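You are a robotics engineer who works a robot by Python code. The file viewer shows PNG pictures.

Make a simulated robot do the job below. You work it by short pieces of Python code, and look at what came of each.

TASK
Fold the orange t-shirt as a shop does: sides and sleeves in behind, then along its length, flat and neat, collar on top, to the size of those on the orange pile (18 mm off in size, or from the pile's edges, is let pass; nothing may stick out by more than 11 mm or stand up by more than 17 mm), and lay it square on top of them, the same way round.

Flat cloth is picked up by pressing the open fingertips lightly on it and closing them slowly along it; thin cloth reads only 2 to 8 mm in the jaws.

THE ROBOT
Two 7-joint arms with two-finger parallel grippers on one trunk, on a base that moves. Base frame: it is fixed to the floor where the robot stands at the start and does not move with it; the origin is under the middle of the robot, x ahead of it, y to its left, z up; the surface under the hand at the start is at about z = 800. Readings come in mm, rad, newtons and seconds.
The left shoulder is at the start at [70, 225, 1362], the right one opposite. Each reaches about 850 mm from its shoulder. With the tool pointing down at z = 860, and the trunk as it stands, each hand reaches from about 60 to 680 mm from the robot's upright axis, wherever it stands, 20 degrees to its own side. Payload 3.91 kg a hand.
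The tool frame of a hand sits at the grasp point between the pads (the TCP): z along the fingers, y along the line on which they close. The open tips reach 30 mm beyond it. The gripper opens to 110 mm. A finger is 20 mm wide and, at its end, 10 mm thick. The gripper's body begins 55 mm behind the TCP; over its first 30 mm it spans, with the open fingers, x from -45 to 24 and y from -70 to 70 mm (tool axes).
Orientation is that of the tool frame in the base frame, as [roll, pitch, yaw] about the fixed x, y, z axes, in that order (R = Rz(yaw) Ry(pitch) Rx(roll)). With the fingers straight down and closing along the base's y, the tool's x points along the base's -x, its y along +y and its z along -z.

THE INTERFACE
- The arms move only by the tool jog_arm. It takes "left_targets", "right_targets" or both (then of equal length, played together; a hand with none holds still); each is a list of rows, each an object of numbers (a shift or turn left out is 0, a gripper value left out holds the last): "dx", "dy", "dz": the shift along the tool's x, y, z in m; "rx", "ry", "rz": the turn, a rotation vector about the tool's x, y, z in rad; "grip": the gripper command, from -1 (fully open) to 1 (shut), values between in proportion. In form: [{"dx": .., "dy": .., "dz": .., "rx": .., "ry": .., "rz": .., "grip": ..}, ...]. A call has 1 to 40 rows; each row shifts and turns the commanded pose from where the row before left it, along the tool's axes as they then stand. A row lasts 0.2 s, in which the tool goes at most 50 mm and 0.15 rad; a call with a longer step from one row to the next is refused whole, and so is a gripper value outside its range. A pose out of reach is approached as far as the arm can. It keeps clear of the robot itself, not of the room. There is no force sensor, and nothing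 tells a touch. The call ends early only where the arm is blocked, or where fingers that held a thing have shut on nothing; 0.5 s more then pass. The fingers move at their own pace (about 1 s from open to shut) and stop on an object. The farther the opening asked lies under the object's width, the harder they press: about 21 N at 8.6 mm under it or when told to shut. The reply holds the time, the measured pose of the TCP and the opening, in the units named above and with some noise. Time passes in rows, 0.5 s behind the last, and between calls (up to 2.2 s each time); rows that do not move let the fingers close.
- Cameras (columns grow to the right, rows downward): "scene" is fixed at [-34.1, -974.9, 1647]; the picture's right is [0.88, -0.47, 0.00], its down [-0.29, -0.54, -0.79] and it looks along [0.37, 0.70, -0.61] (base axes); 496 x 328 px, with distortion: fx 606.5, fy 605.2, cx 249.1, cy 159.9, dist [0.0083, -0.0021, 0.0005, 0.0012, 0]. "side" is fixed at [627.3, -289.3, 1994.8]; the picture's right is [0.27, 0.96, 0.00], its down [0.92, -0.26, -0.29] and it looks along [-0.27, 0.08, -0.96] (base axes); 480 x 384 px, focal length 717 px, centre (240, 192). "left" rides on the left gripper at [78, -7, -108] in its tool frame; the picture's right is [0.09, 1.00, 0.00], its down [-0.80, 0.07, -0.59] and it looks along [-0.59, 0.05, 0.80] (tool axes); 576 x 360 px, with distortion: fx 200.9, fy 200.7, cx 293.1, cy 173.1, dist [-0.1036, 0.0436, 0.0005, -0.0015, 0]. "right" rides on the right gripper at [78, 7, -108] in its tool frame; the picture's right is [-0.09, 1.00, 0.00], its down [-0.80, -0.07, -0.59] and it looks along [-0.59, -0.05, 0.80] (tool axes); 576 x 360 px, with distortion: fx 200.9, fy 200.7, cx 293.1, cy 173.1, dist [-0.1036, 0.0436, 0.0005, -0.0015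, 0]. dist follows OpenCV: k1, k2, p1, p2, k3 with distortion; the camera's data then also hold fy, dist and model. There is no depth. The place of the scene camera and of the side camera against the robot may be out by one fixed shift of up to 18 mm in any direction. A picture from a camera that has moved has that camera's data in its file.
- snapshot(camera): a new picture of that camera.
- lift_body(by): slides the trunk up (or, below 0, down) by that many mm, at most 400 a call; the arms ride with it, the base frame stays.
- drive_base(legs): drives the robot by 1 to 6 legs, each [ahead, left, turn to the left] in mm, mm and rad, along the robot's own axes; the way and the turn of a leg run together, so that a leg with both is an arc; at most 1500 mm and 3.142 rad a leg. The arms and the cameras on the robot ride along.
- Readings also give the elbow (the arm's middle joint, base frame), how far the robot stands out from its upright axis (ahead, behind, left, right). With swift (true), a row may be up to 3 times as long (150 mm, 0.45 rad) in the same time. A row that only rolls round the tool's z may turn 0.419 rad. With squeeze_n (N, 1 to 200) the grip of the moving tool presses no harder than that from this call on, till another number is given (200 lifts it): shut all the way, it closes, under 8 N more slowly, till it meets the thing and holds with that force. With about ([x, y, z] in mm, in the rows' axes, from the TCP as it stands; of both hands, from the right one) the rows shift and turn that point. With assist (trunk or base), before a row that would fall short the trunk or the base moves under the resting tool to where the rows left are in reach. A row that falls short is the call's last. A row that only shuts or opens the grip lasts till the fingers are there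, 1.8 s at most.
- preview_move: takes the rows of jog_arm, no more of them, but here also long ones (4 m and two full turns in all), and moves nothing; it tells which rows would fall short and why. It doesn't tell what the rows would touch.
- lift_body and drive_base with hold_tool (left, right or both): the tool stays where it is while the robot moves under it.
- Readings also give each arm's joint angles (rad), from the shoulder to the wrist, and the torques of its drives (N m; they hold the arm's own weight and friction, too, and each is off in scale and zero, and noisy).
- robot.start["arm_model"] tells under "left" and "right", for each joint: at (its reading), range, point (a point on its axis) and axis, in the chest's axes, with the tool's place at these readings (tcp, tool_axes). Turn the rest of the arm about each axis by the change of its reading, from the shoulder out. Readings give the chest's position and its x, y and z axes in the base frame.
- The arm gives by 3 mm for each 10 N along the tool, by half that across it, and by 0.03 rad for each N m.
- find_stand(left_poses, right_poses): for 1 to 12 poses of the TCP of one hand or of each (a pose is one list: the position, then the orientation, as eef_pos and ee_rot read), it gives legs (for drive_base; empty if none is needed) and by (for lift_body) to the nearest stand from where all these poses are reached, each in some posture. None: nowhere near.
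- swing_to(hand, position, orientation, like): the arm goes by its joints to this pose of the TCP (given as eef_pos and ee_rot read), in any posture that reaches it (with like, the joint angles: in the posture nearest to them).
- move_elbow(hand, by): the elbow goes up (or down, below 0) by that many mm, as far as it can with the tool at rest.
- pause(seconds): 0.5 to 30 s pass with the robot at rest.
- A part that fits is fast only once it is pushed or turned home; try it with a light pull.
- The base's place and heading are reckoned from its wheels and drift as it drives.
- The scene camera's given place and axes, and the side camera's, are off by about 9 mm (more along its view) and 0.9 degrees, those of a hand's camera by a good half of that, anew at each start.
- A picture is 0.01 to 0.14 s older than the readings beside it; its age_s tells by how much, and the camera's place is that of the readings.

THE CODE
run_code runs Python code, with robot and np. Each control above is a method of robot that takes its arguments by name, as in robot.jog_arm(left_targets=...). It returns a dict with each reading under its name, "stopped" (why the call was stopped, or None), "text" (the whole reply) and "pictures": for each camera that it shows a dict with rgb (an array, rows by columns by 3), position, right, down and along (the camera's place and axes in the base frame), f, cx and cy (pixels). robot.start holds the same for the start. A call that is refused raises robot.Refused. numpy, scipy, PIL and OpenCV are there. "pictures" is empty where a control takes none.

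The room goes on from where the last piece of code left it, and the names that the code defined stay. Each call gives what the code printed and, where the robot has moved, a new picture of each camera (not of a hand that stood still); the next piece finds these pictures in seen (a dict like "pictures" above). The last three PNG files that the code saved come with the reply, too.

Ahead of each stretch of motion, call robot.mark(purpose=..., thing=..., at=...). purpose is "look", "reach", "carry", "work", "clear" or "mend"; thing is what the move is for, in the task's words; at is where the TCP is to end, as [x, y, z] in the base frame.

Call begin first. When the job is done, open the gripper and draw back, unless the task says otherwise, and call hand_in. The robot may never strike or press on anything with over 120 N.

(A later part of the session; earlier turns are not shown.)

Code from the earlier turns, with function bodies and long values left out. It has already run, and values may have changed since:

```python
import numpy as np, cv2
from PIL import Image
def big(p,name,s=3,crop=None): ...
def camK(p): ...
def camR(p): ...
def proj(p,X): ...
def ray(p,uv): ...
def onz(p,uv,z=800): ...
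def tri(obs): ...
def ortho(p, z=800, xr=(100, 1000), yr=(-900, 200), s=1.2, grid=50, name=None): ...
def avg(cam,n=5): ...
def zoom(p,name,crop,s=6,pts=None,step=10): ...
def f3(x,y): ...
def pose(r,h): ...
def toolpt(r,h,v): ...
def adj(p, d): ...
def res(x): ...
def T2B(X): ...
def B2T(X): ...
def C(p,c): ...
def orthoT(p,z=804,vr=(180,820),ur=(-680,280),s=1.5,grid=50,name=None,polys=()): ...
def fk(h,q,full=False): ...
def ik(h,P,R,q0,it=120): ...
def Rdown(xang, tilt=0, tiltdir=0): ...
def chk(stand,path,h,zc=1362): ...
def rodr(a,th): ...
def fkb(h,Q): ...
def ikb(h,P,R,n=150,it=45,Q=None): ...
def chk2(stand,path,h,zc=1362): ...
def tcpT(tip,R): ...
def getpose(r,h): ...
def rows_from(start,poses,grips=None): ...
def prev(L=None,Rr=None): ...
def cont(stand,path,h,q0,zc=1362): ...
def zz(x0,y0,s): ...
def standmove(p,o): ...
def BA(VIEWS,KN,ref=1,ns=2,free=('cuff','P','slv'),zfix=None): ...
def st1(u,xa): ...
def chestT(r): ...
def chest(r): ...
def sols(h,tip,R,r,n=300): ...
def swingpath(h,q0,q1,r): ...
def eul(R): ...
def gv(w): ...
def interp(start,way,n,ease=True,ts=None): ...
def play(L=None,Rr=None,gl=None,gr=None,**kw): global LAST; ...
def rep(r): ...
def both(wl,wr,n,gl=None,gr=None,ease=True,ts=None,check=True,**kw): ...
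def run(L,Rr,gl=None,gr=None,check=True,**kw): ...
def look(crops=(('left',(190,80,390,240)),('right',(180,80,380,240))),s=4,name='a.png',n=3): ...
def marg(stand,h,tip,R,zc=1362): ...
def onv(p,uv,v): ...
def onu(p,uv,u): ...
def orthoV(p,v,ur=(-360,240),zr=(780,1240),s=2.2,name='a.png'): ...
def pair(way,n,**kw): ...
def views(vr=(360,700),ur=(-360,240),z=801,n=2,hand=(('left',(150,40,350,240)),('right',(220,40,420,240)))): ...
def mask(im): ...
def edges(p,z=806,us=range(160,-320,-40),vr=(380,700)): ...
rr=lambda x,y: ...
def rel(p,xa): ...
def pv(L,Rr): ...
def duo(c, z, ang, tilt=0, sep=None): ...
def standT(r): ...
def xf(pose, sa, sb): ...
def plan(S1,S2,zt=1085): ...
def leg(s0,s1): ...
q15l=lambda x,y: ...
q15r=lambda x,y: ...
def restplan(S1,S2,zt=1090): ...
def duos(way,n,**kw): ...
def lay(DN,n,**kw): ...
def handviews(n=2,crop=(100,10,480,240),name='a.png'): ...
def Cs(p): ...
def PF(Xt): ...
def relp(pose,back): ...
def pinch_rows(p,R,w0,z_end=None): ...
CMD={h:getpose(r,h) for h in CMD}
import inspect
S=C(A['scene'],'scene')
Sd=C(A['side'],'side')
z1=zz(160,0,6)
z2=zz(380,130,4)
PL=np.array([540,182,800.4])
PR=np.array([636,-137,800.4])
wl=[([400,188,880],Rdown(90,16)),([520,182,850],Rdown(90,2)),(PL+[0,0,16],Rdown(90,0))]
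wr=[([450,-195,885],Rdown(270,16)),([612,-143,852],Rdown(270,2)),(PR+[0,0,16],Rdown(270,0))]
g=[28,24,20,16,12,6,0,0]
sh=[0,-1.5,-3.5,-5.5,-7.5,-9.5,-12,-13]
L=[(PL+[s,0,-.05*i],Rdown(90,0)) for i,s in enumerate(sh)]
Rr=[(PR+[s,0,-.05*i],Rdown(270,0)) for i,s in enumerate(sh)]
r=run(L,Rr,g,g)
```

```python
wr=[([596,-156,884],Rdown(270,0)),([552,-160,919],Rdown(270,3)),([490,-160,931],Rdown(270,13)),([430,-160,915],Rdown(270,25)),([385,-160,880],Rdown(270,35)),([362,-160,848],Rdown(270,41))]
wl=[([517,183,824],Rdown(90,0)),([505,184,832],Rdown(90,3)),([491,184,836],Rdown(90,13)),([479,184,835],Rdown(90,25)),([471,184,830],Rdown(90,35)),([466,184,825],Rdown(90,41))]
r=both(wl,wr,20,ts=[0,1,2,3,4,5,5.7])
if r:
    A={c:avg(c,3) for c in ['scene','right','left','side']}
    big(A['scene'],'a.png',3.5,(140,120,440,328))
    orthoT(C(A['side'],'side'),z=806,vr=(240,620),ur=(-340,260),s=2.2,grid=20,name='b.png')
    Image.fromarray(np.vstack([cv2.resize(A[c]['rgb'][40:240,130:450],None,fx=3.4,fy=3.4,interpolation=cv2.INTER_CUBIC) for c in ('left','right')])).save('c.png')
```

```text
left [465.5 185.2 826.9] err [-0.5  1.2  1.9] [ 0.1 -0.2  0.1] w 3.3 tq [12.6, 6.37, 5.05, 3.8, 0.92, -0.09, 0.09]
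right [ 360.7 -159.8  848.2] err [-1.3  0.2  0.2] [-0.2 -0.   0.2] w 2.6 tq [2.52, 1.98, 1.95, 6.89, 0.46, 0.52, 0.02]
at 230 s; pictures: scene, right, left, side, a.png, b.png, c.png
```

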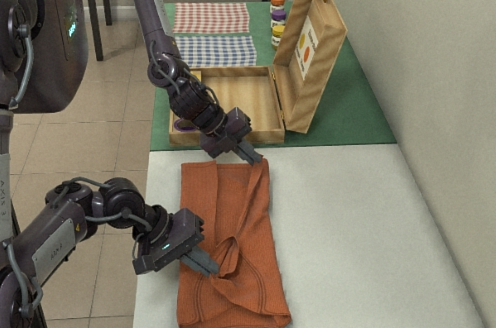

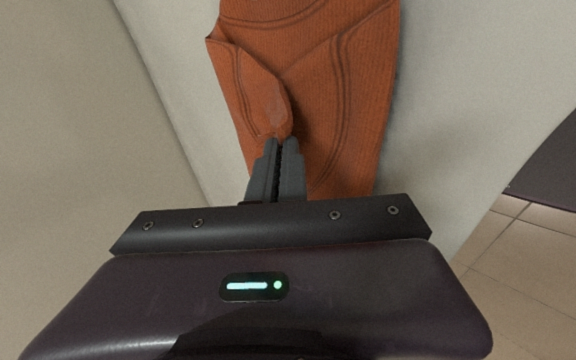

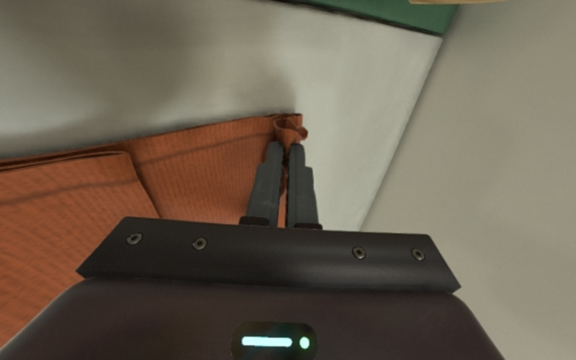

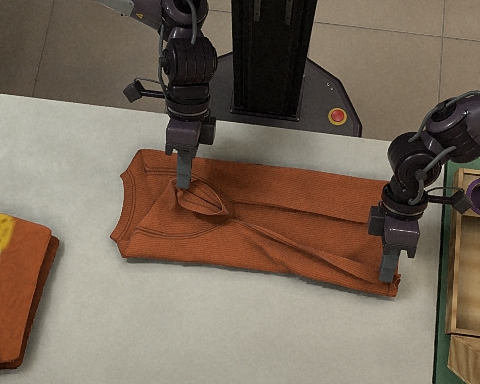

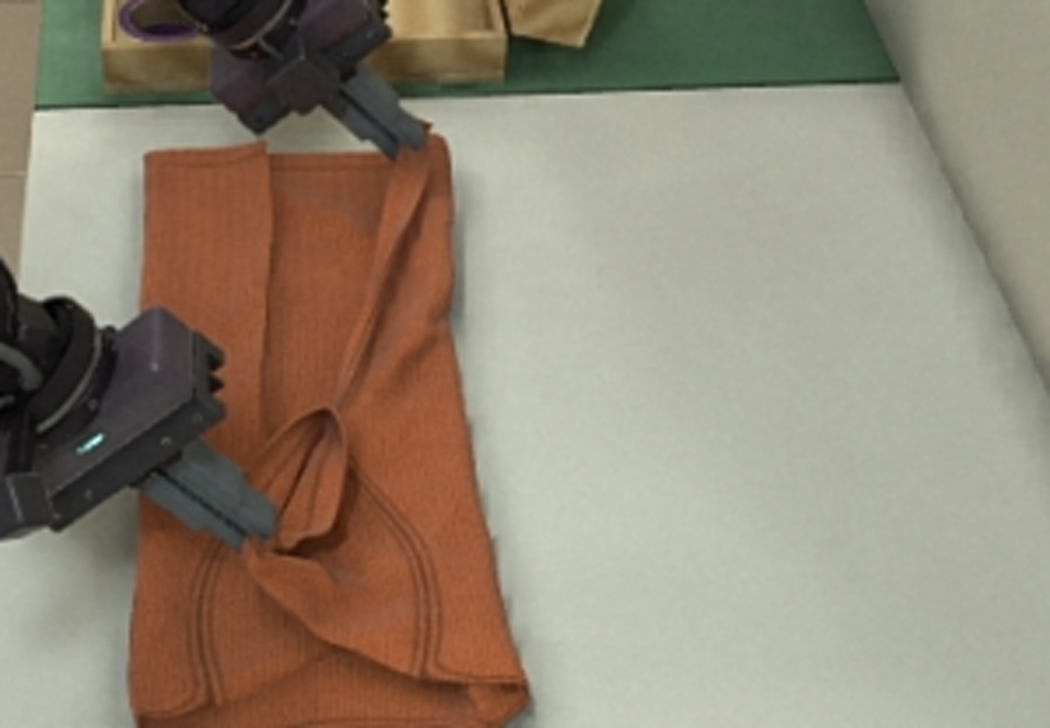

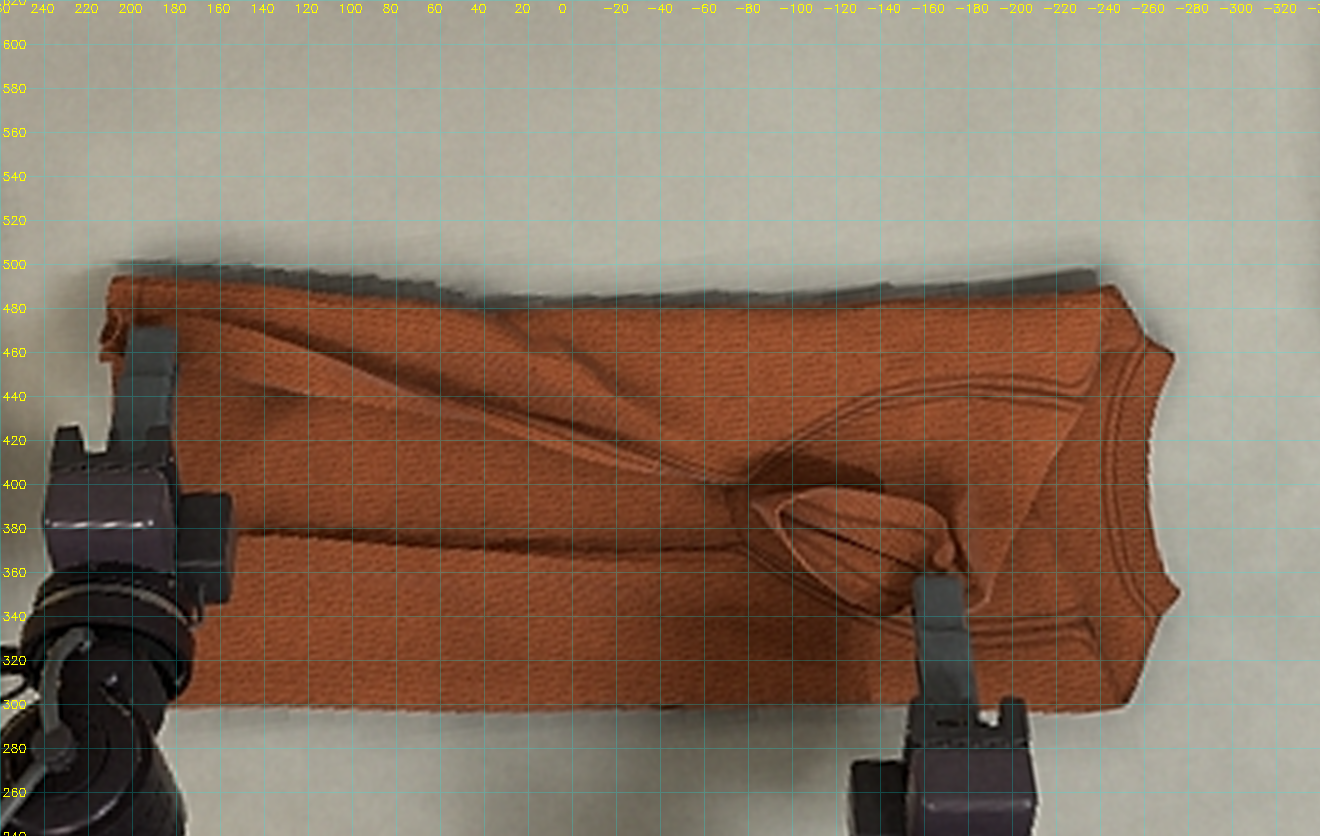

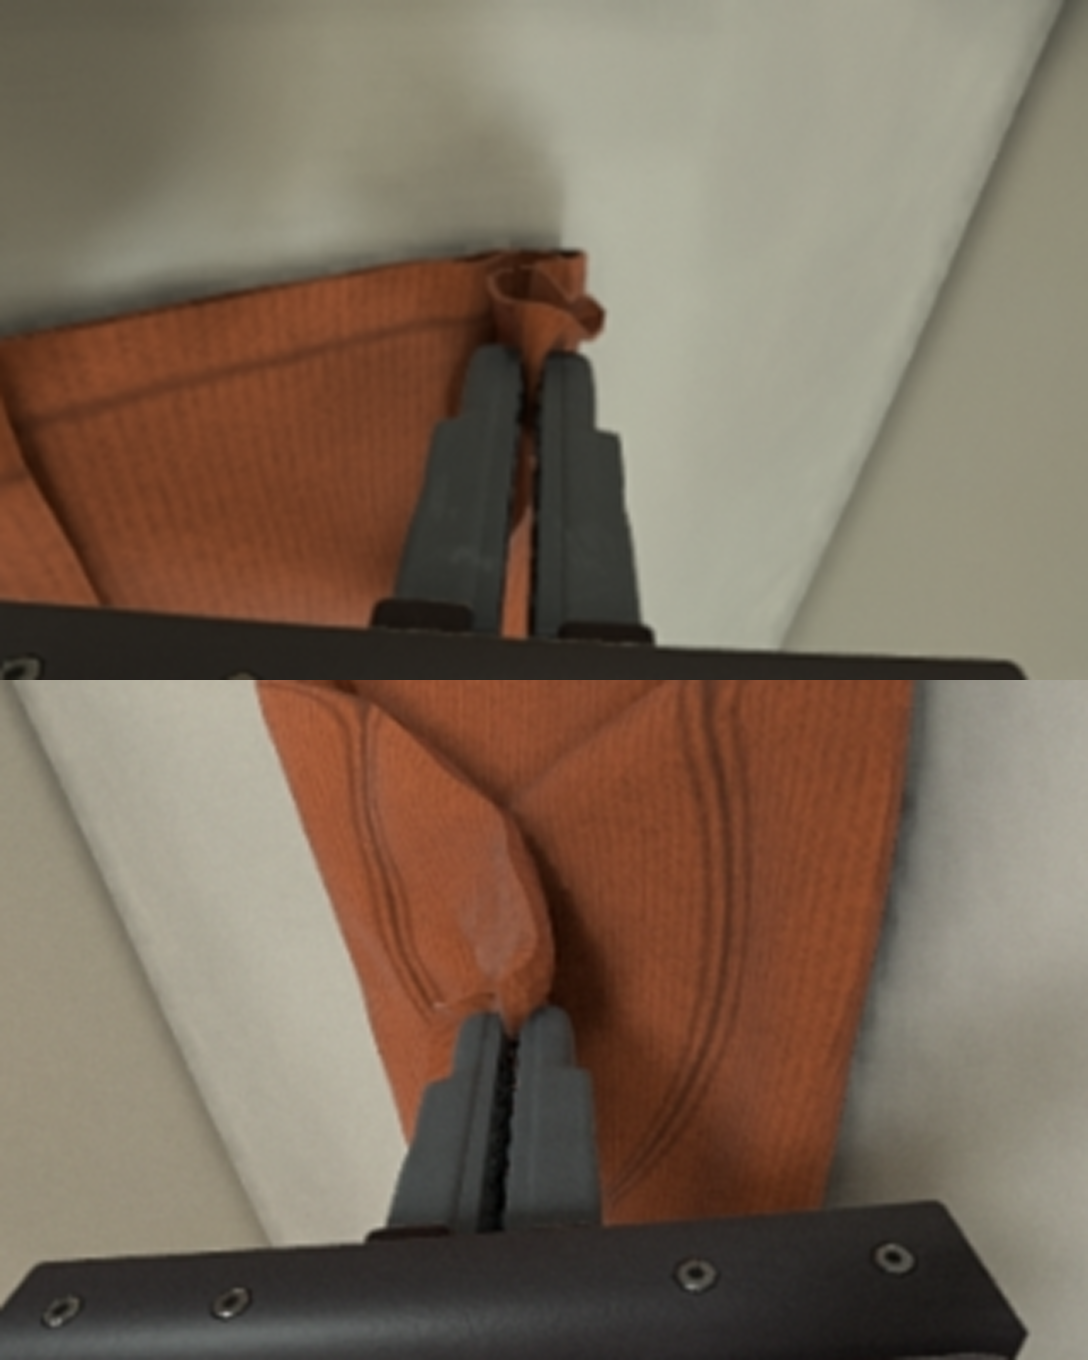

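```python
r=both([([463,184,821],Rdown(90,45)),([460,184,817.5],Rdown(90,48))],[([361,-165,833],Rdown(270,45)),([360,-168,821],Rdown(270,48))],6)
robot.mark(purpose='clear',thing='orange t-shirt: let go of the second side fold',at=[float(x) for x in T2B(np.array([310,-175,900.]))])
seq=[(0,.3,48),(0,1,48),(-1,1.5,48),(-5,1.5,48),(-14,2,48),(-26,3,48),(-38,8,47),(-46,22,44),(-52,45,38),(-56,70,30)]
Ls=[(np.array([460+dv,184,817.5+dz]),Rdown(90,t)) for dv,dz,t in seq]
Rs=[(np.array([360+dv,-168+dv*.1,821+dz]),Rdown(270,t)) for dv,dz,t in seq]
g=[10,14,14,14,14,14,14,18,24,30]
r=run(Ls,Rs,g,g)
def state(z=806,vr=(240,620),ur=(-340,260),hc=(130,40,450,240),sc=(140,120,440,328)):
    A={c:avg(c,3) for c in ['scene','right','left','side']}
    big(A['scene'],'a.png',3.5,sc)
    orthoT(C(A['side'],'side'),z=z,vr=vr,ur=ur,s=2.2,grid=20,name='b.png')
    Image.fromarray(np.vstack([cv2.resize(A[c]['rgb'][hc[1]:hc[3],hc[0]:hc[2]],None,fx=3.4,fy=3.4,interpolation=cv2.INTER_CUBIC) for c in ('left','right')])).save('c.png')
    return A
if r: A=state()
```

```text
left [459.2 184.3 819.3] err [-0.8  0.3  1.8] [-0.1  0.  -0.1] w 3.3 tq [11.49, 5.71, 4.38, 3.58, 1.05, -0.05, 0.1]
right [ 358.8 -167.5  820.9] err [-1.2  0.5 -0.1] [-0.1  0.   0.1] w 2.6 tq [1.96, 1.27, 1.29, 6.07, 0.73, 0.52, -0.01]
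left [403.1 185.3 889. ] err [-0.9  1.3  1.5] [-0.1 -0.2  0. ] w 30.3 tq [9.97, 5.2, 5.14, 3.96, 0.57, -0.11, 0.2]
right [ 302.7 -173.   890.9] err [-1.3  0.6 -0.1] [-0.   0.   0.1] w 29.6 tq [1.54, 2.71, 1.02, 6.74, 0.11, 0.48, 0.01]
at 245 s; pictures: scene, right, left, side, a.png, b.png, c.png
```

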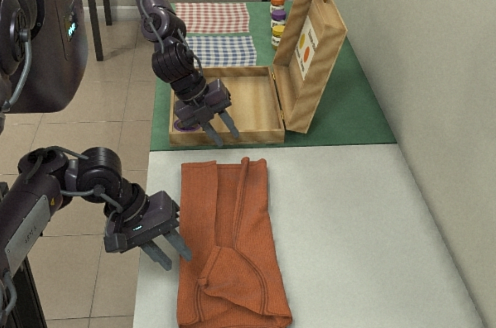

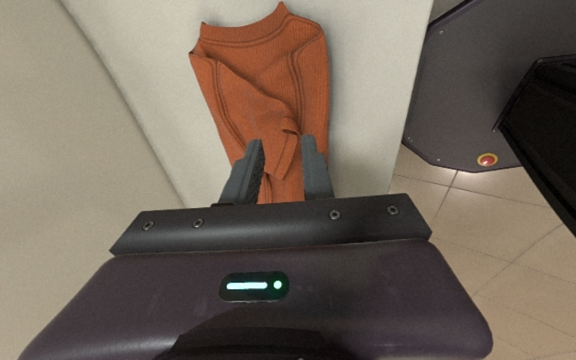

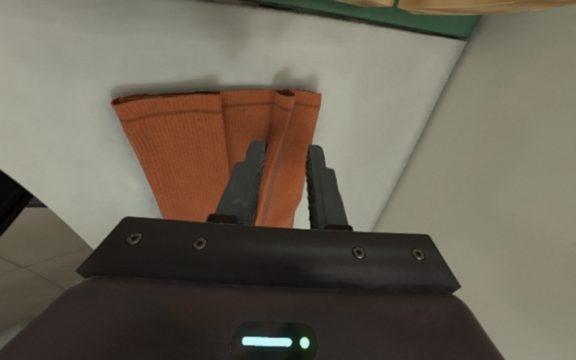

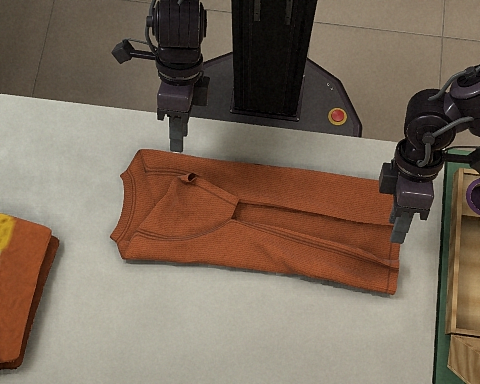

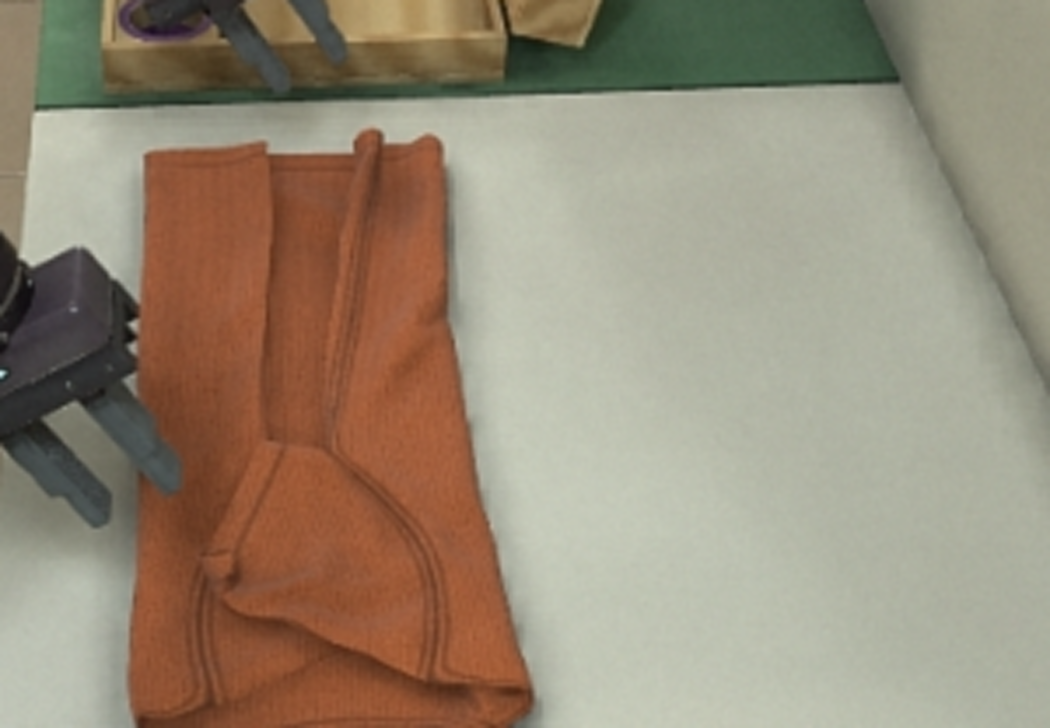

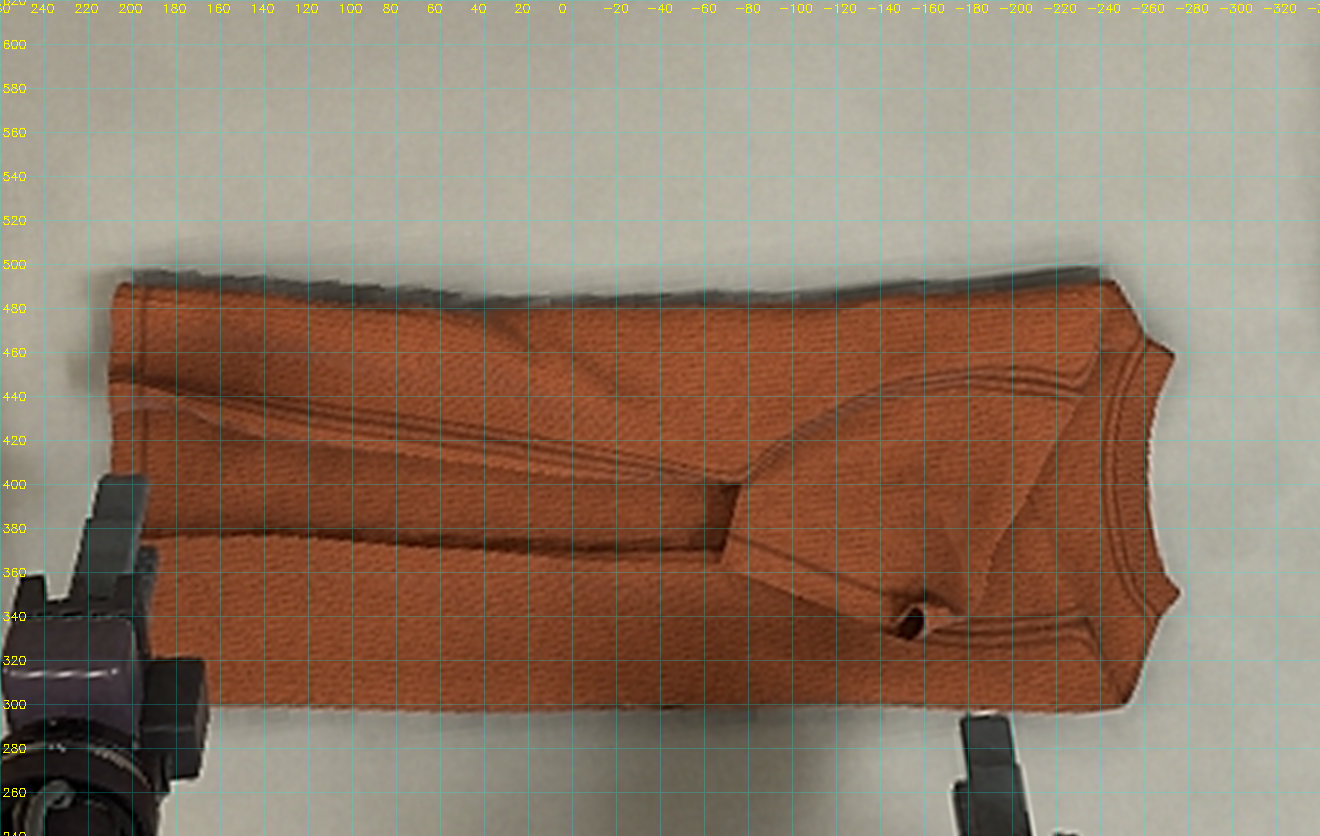

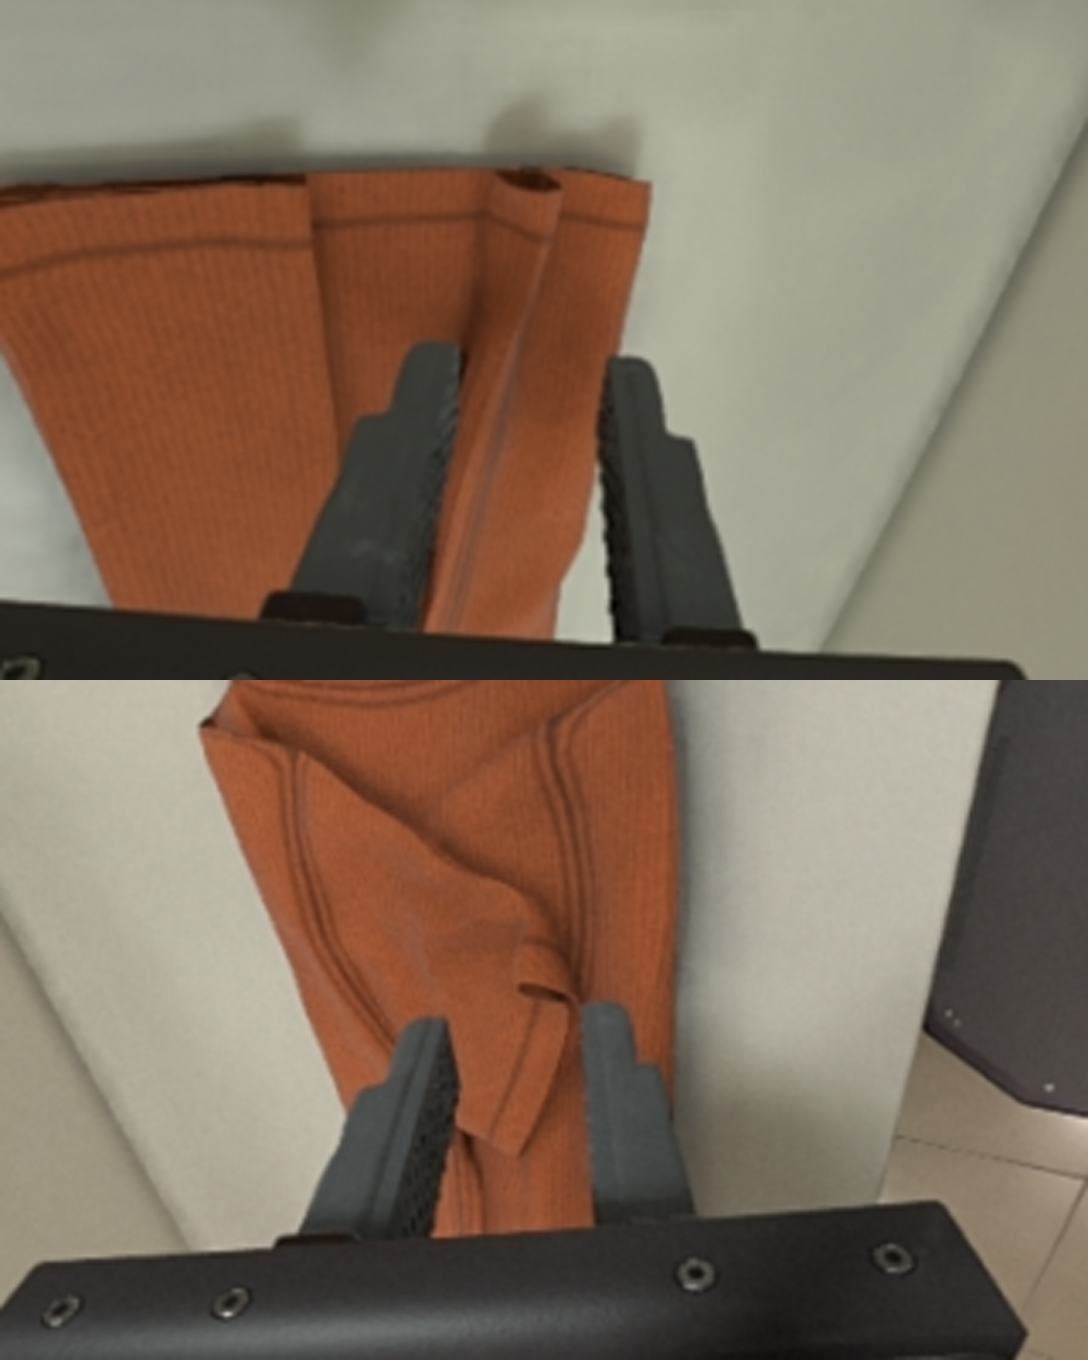

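```python
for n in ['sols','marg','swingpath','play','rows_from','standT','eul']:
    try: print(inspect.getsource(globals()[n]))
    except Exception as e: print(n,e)
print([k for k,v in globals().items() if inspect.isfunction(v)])
S=C(A['scene'],'scene');Sd=C(A['side'],'side');Lc=C(A['left'],'left');Rc=C(A['right'],'right')
zoom(S,'a.png',(170,145,300,328),s=6)
zoom(Sd,'b.png',(100,140,420,310),s=4)
```

```text
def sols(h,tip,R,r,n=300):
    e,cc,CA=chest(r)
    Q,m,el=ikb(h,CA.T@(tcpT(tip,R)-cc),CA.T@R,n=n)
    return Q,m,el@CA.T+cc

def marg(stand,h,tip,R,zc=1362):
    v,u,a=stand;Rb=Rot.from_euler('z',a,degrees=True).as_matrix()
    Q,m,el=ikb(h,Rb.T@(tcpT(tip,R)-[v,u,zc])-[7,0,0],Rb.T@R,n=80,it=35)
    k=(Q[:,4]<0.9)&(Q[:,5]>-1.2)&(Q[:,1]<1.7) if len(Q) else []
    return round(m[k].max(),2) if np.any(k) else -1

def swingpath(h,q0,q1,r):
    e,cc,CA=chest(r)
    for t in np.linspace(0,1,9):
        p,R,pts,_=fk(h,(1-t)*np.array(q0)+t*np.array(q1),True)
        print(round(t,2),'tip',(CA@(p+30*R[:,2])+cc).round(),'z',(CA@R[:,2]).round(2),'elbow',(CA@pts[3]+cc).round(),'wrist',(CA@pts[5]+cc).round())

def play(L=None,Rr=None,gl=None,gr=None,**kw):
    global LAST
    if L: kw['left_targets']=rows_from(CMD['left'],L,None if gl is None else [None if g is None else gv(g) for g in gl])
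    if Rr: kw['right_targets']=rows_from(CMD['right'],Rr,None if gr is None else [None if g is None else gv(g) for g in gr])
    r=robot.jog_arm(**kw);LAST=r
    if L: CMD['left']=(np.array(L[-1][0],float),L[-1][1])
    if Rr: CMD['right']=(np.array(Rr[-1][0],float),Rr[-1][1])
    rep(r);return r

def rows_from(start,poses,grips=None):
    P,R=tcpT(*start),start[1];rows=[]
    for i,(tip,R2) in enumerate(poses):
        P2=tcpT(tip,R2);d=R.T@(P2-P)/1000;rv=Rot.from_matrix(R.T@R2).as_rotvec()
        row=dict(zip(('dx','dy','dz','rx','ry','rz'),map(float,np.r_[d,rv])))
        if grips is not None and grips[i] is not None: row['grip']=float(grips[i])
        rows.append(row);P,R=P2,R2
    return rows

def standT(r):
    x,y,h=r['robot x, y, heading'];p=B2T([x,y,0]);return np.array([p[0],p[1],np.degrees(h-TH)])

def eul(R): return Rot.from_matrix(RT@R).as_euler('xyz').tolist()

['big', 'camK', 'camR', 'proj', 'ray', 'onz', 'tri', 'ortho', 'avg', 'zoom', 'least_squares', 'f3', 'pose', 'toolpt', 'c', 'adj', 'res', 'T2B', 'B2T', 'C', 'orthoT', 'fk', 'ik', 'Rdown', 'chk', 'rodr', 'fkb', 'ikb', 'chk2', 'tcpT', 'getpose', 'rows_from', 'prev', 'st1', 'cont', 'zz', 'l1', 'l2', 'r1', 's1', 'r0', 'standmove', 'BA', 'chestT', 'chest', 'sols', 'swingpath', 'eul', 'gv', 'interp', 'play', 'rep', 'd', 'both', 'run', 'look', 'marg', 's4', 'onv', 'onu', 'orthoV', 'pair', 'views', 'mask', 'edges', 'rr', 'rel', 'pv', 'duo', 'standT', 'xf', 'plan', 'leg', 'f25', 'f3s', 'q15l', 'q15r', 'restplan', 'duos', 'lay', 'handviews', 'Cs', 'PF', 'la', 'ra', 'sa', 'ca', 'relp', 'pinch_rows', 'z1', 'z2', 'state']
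at 245 s; pictures: a.png, b.png
```

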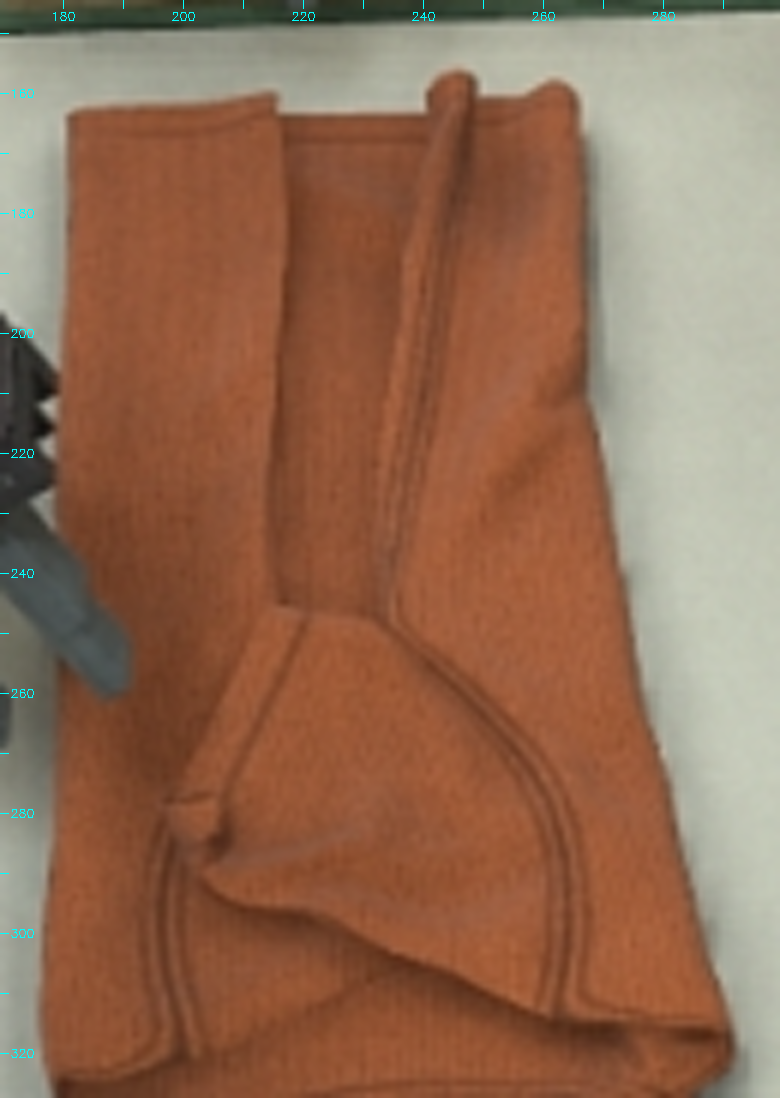

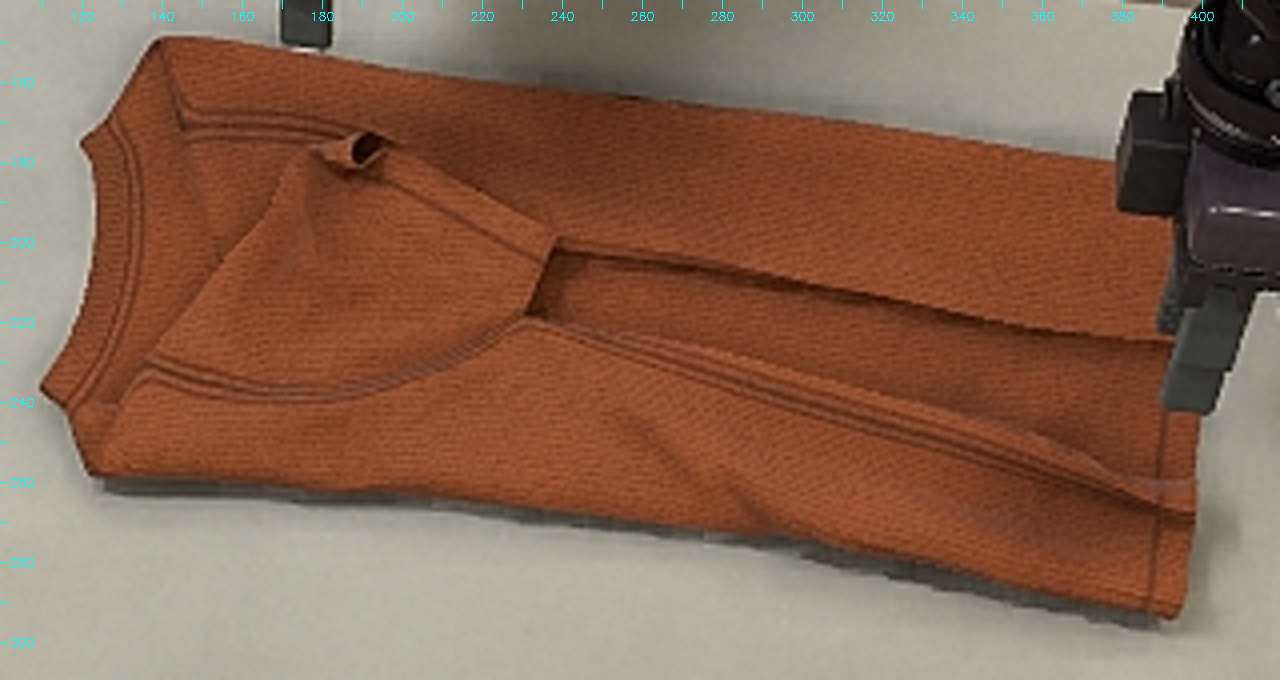

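```python
z1=zz(170,145,6);z2=zz(100,140,4)
for nm,a,b in [('hook top',(452,72),(1196,497)),('far fold top',(556,82),(1183,600)),('N flap corner',(274,94),(1200,345)),('tip curl',(195,797),(368,148)),('cuff corner',(275,604),(556,238)),('underarm F',(392,620),(528,316)),('armhole top F',(565,1018),(150,368)),('shoulder fold F',(728,1028),(100,474)),('armhole N',(188,1055),(186,122))]:
    X,e=tri([(S,z1(*a)),(Sd,z2(*b))]);print(nm,B2T(X).round(1),e)
print(onu(S,np.array([z1(452,72),z1(500,98),z1(556,82),z1(350,115),z1(150,108)]),207).round(1))
for stand in [(30,-56,0),(0,-150,30),(0,-230,30),(0,-300,30),(-40,-230,30),(-40,-300,30),(0,-300,45),(-40,-230,45),(-60,-300,45),(0,-370,45)]:
    out=[]
    for u,z in [(185,802),(80,900),(-20,930),(-130,900),(-235,812)]:
        out.append((marg(stand,'left',[320,u,z],Rdown(180)),marg(stand,'right',[468,u,z],Rdown(0))))
    print(stand,out)
```

```text
hook top [442.8 207.3 823.2] [array([0.1, 0. ]), array([ 0. , -0.1])]
far fold top [483.6 206.8 816.9] [array([0.5, 0.2]), array([ 0.3, -0.7])]
N flap corner [376.2 205.7 816.1] [array([0.5, 0.2]), array([ 0.3, -0.7])]
tip curl [ 341.8 -151.1  823.1] [array([-0.2, -0.1]), array([-0.1,  0.2])]
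cuff corner [368.3 -67.1 818.3] [array([0.1, 0. ]), array([ 0. , -0.1])]
underarm F [404.1 -74.4 817. ] [array([-0.5, -0.2]), array([-0.2,  0.5])]
armhole top F [ 445.7 -228.5  809.8] [array([-0.4, -0.1]), array([-0.2,  0.4])]
shoulder fold F [ 492.2 -239.8  815.5] [array([0.4, 0.1]), array([ 0.2, -0.4])]
armhole N [ 337.4 -232.6  806.9] [array([-0.9, -0.3]), array([-0.4,  0.9])]
[[442.6 207.  823.5]
 [461.1 207.  810.5]
 [482.3 207.  817.3]
 [403.9 207.  804.5]
 [328.1 207.  810.7]]
(30, -56, 0) [(np.float64(0.6), -1), (np.float64(0.1), np.float64(0.12)), (np.float64(0.21), np.float64(0.41)), (np.float64(0.15), np.float64(0.43)), (np.float64(0.04), np.float64(0.5))]
(0, -150, 30) [(np.float64(0.52), -1), (np.float64(0.31), np.float64(0.43)), (np.float64(0.26), np.float64(0.43)), (np.float64(0.13), np.float64(0.43)), (-1, np.float64(0.53))]
(0, -230, 30) [(np.float64(0.53), -1), (np.float64(0.34), np.float64(0.19)), (np.float64(0.26), np.float64(0.39)), (np.float64(0.25), np.float64(0.45)), (np.float64(0.07), np.float64(0.57))]
(0, -300, 30) [(np.float64(0.53), -1), (np.float64(0.38), -1), (np.float64(0.28), np.float64(0.35)), (np.float64(0.36), np.float64(0.44)), (np.float64(0.24), np.float64(0.51))]
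(-40, -230, 30) [(np.float64(0.52), -1), (np.float64(0.31), np.float64(0.07)), (np.float64(0.27), np.float64(0.39)), (np.float64(0.25), np.float64(0.43)), (np.float64(0.07), np.float64(0.56))]
(-40, -300, 30) [(np.float64(0.52), -1), (np.float64(0.33), -1), (np.float64(0.26), np.float64(0.31)), (np.float64(0.4), np.float64(0.44)), (np.float64(0.19), np.float64(0.54))]
(0, -300, 45) [(np.float64(0.48), -1), (np.float64(0.31), np.float64(0.36)), (np.float64(0.25), np.float64(0.39)), (np.float64(0.24), np.float64(0.44)), (-1, np.float64(0.53))]
(-40, -230, 45) [(np.float64(0.37), -1), (np.float64(0.31), np.float64(0.44)), (np.float64(0.23), np.float64(0.42)), (np.float64(0.01), np.float64(0.45)), (-1, np.float64(0.61))]
(-60, -300, 45) [(np.float64(0.25), -1), (np.float64(0.34), np.float64(0.26)), (np.float64(0.28), np.float64(0.41)), (np.float64(0.11), np.float64(0.44)), (-1, np.float64(0.55))]
(0, -370, 45) [(np.float64(0.41), -1), (np.float64(0.37), -1), (np.float64(0.26), np.float64(0.38)), (np.float64(0.31), np.float64(0.43)), (np.float64(0.18), np.float64(0.55))]
at 245 s; pictures: none, as the robot has not moved
```

```python
def corner(c,xa,t,w,td=0):
    # fingertip-centre pose such that the lower finger's outer tip edge is at c (tilt t toward heading td)
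    R=Rdown(xa,t,td);y=R[:,1]*(1 if R[2,1]<0 else -1)
    return np.array(c,float)-y*(w/2+10),R
robot.mark(purpose='work',thing='orange t-shirt: smooth the curled edge and sleeve tip flat',at=[float(x) for x in T2B(np.array([330,-160,850.]))])
cl=[(440,192,856),(463,195,835),(465,195,816),(458,194,810),(445,192,809),(432,189,808.5),(420,186,808.5),(408,183,809),(398,181,815),(388,180,832),(380,180,855)]
cr=[(335,-168,862),(357,-163,840),(360,-162,823),(354,-162,816),(344,-161,813),(334,-160,812),(324,-160,812),(314,-160,812.5),(305,-160,818),(298,-158,835),(295,-155,858)]
wl=[corner(c,90,30,30) for c in cl];wr=[corner(c,270,30,30) for c in cr]
ts=[0,2.5,4.3,5.6,6.6,7.8,9,10.2,11.4,12.4,13.6,15]
r=both(wl,wr,17,ts=ts,ease=False)
if r: A=state()
```

```text
left [400.8 181.7 868.8] err [-0.9  1.7  1.3] [-0.1 -0.1  0. ] w 30.3 tq [10.87, 4.88, 4.99, 3.84, 0.64, -0.17, 0.14]
right [ 314.5 -154.9  869.9] err [-2.1  0.1 -0.6] [-0.   0.   0.1] w 29.6 tq [1.28, 1.19, 0.57, 6.74, 0.28, 0.45, 0.0]
at 248 s; pictures: scene, right, left, side, a.png, b.png, c.png
```

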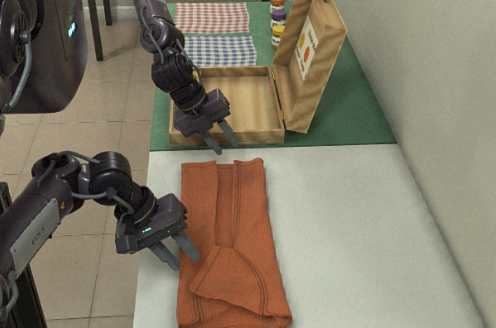

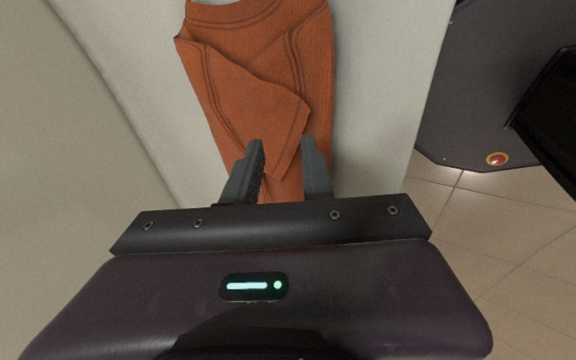

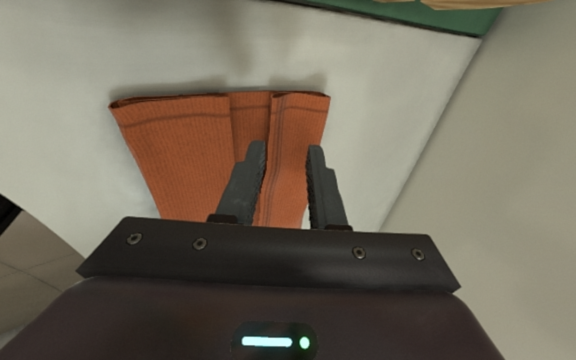

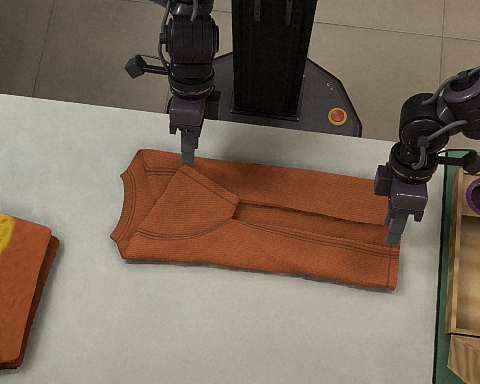

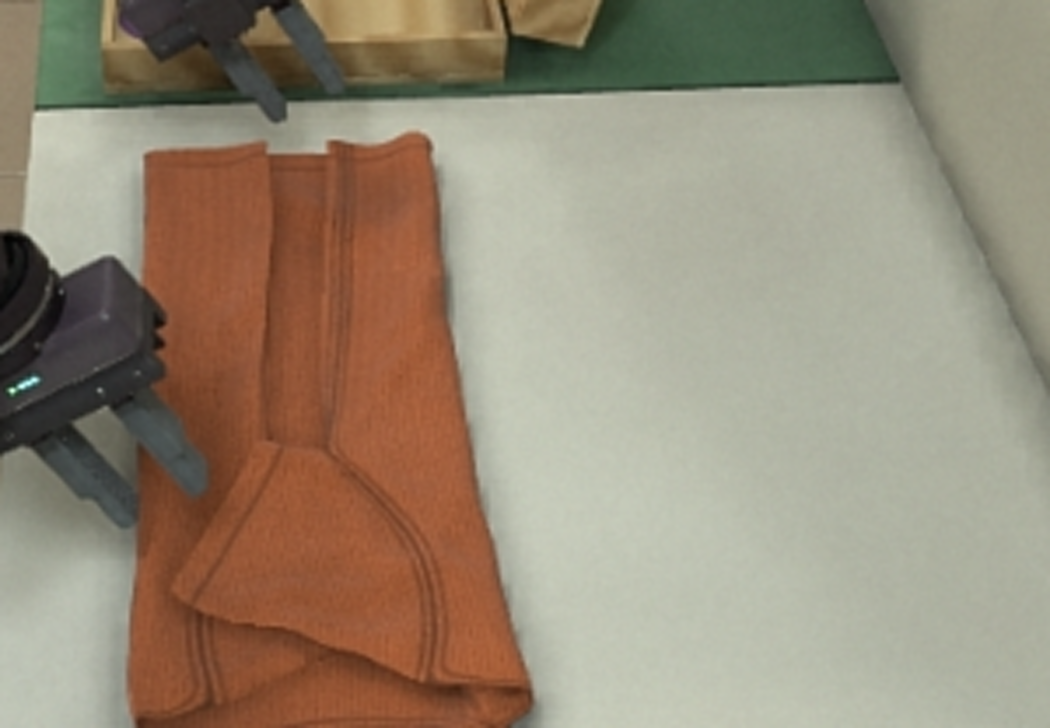

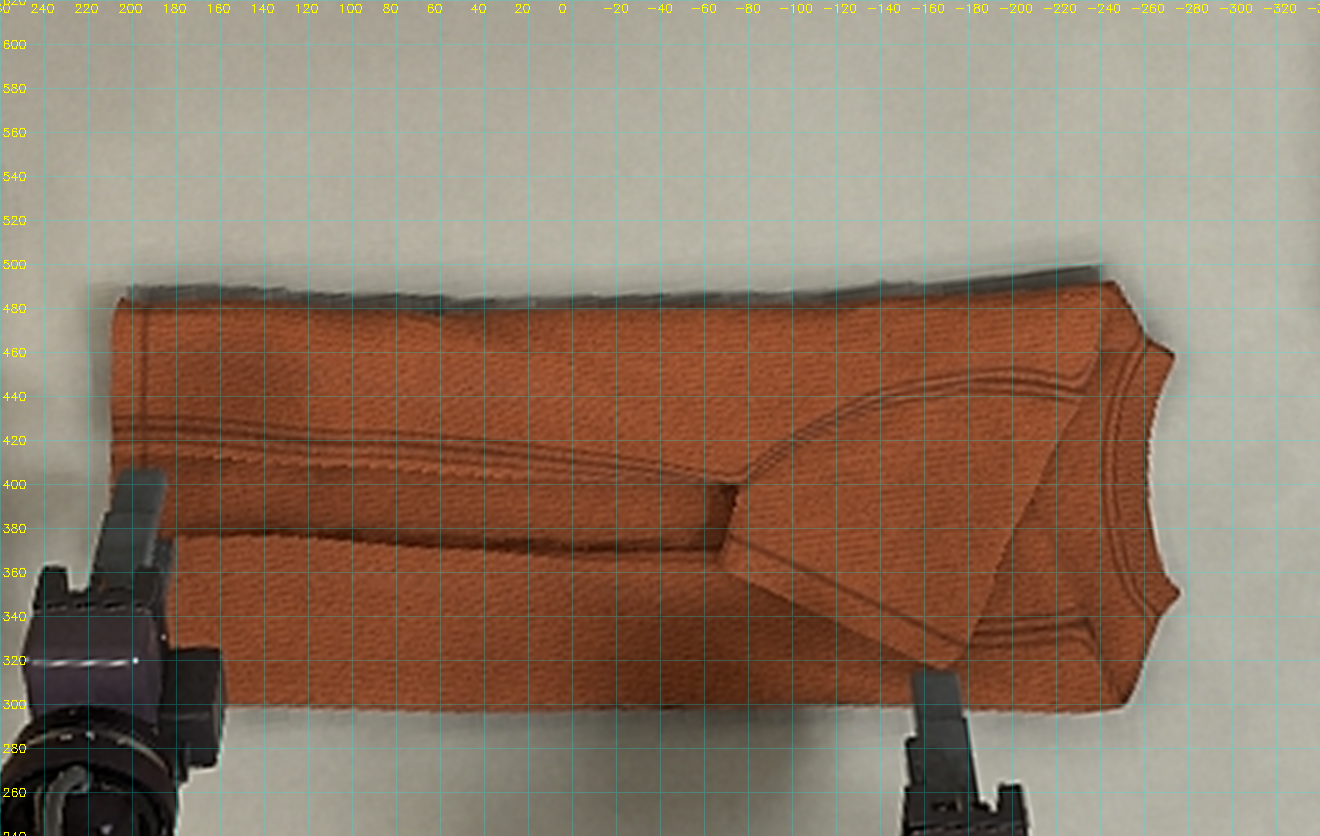

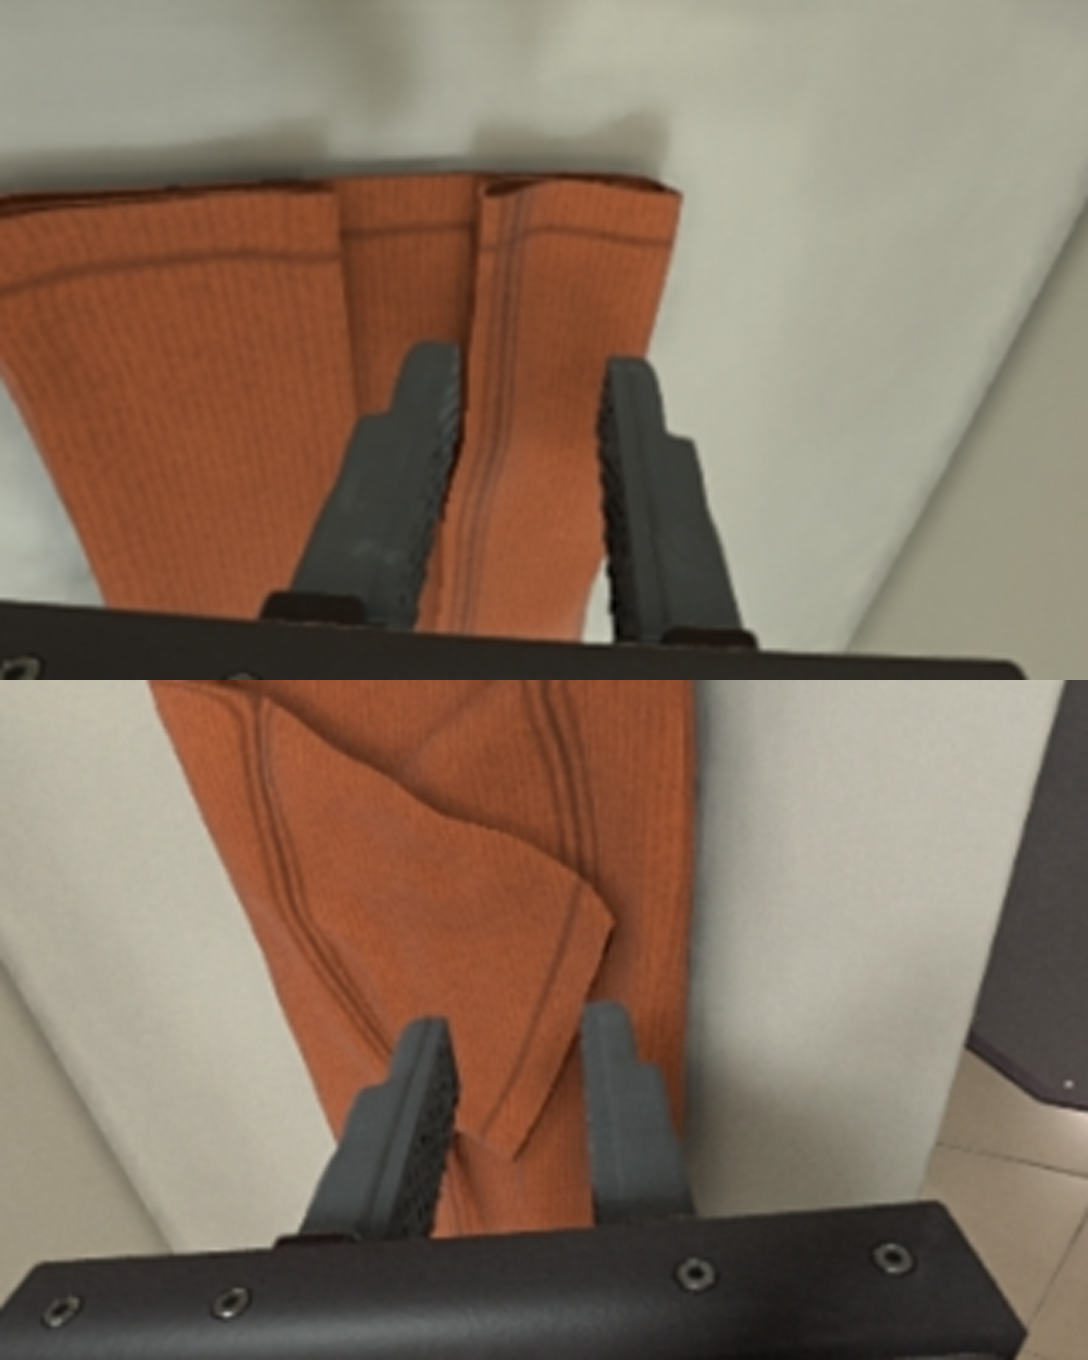

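```python
def legclear(s):
    d=[]
    for (v0,v1,u0,u1) in [(260,295,211,245),(260,295,-574,-540)]:
        d.append(np.hypot(max(v0-s[0],0,s[0]-v1),max(u0-s[1],0,s[1]-u1)))
    return round(min(d))
for zc in (1362,1290):
  for stand in [(30,-56,20),(30,-56,30),(30,-56,40),(0,-20,30),(-30,0,30),(-30,0,20),(0,-100,40),(30,-130,40),(30,-130,50),(30,-180,45)]:
    out=[]
    for u,z in [(180,802),(80,900),(-20,930),(-130,900),(-235,812)]:
        out.append((float(marg(stand,'left',[316,u,z],Rdown(180),zc)),float(marg(stand,'right',[462,u,z],Rdown(0),zc))))
    print(zc,stand,legclear(stand),out)
```

```text
1362 (30, -56, 20) 352 [(0.49, 0.21), (0.21, 0.45), (0.05, 0.41), (0.04, 0.44), (-1.0, 0.54)]
1362 (30, -56, 30) 352 [(0.49, 0.42), (0.28, 0.45), (0.1, 0.35), (-1.0, 0.44), (-1.0, 0.66)]
1362 (30, -56, 40) 352 [(0.45, 0.48), (0.26, 0.4), (0.05, 0.39), (-1.0, 0.38), (-1.0, 0.59)]
1362 (0, -20, 30) 348 [(0.46, 0.45), (0.25, 0.45), (0.07, 0.37), (-1.0, 0.45), (-1.0, 0.75)]
1362 (-30, 0, 30) 359 [(0.43, 0.46), (0.25, 0.45), (0.0, 0.38), (-1.0, 0.46), (-1.0, 0.72)]
1362 (-30, 0, 20) 359 [(0.47, 0.34), (0.23, 0.43), (0.12, 0.42), (-1.0, 0.43), (-1.0, 0.58)]
1362 (0, -100, 40) 405 [(0.45, 0.46), (0.34, 0.42), (0.12, 0.36), (-1.0, 0.45), (-1.0, 0.67)]
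1362 (30, -130, 40) 411 [(0.49, 0.41), (0.34, 0.43), (0.21, 0.36), (-1.0, 0.44), (-1.0, 0.6)]
1362 (30, -130, 50) 411 [(0.41, 0.47), (0.29, 0.45), (0.08, 0.37), (-1.0, 0.36), (-1.0, 0.54)]
1362 (30, -180, 45) 427 [(0.49, 0.38), (0.3, 0.45), (0.25, 0.38), (0.04, 0.44), (-1.0, 0.6)]
1290 (30, -56, 20) 352 [(0.42, 0.23), (0.08, 0.4), (0.11, 0.33), (-1.0, 0.36), (-1.0, 0.48)]
1290 (30, -56, 30) 352 [(0.37, 0.44), (0.16, 0.36), (0.0, 0.32), (-1.0, 0.29), (-1.0, 0.47)]
1290 (30, -56, 40) 352 [(0.34, 0.45), (0.24, 0.37), (0.04, 0.27), (-1.0, 0.21), (-1.0, 0.14)]
1290 (0, -20, 30) 348 [(0.34, 0.45), (0.18, 0.36), (0.05, 0.3), (-1.0, 0.27), (-1.0, 0.55)]
1290 (-30, 0, 30) 359 [(0.35, 0.46), (0.18, 0.36), (-1.0, 0.31), (-1.0, 0.27), (-1.0, 0.54)]
1290 (-30, 0, 20) 359 [(0.35, 0.36), (0.12, 0.36), (0.02, 0.32), (-1.0, 0.32), (-1.0, 0.45)]
1290 (0, -100, 40) 405 [(0.34, 0.45), (0.32, 0.35), (0.13, 0.29), (-1.0, 0.27), (-1.0, 0.47)]
1290 (30, -130, 40) 411 [(0.36, 0.45), (0.32, 0.35), (0.16, 0.31), (-1.0, 0.28), (-1.0, 0.41)]
1290 (30, -130, 50) 411 [(0.34, 0.46), (0.28, 0.36), (0.09, 0.26), (-1.0, 0.19), (-1.0, 0.2)]
1290 (30, -180, 45) 427 [(0.36, 0.44), (0.24, 0.33), (0.27, 0.3), (0.0, 0.29), (-1.0, 0.39)]
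at 248 s; pictures: none, as the robot has not moved
```

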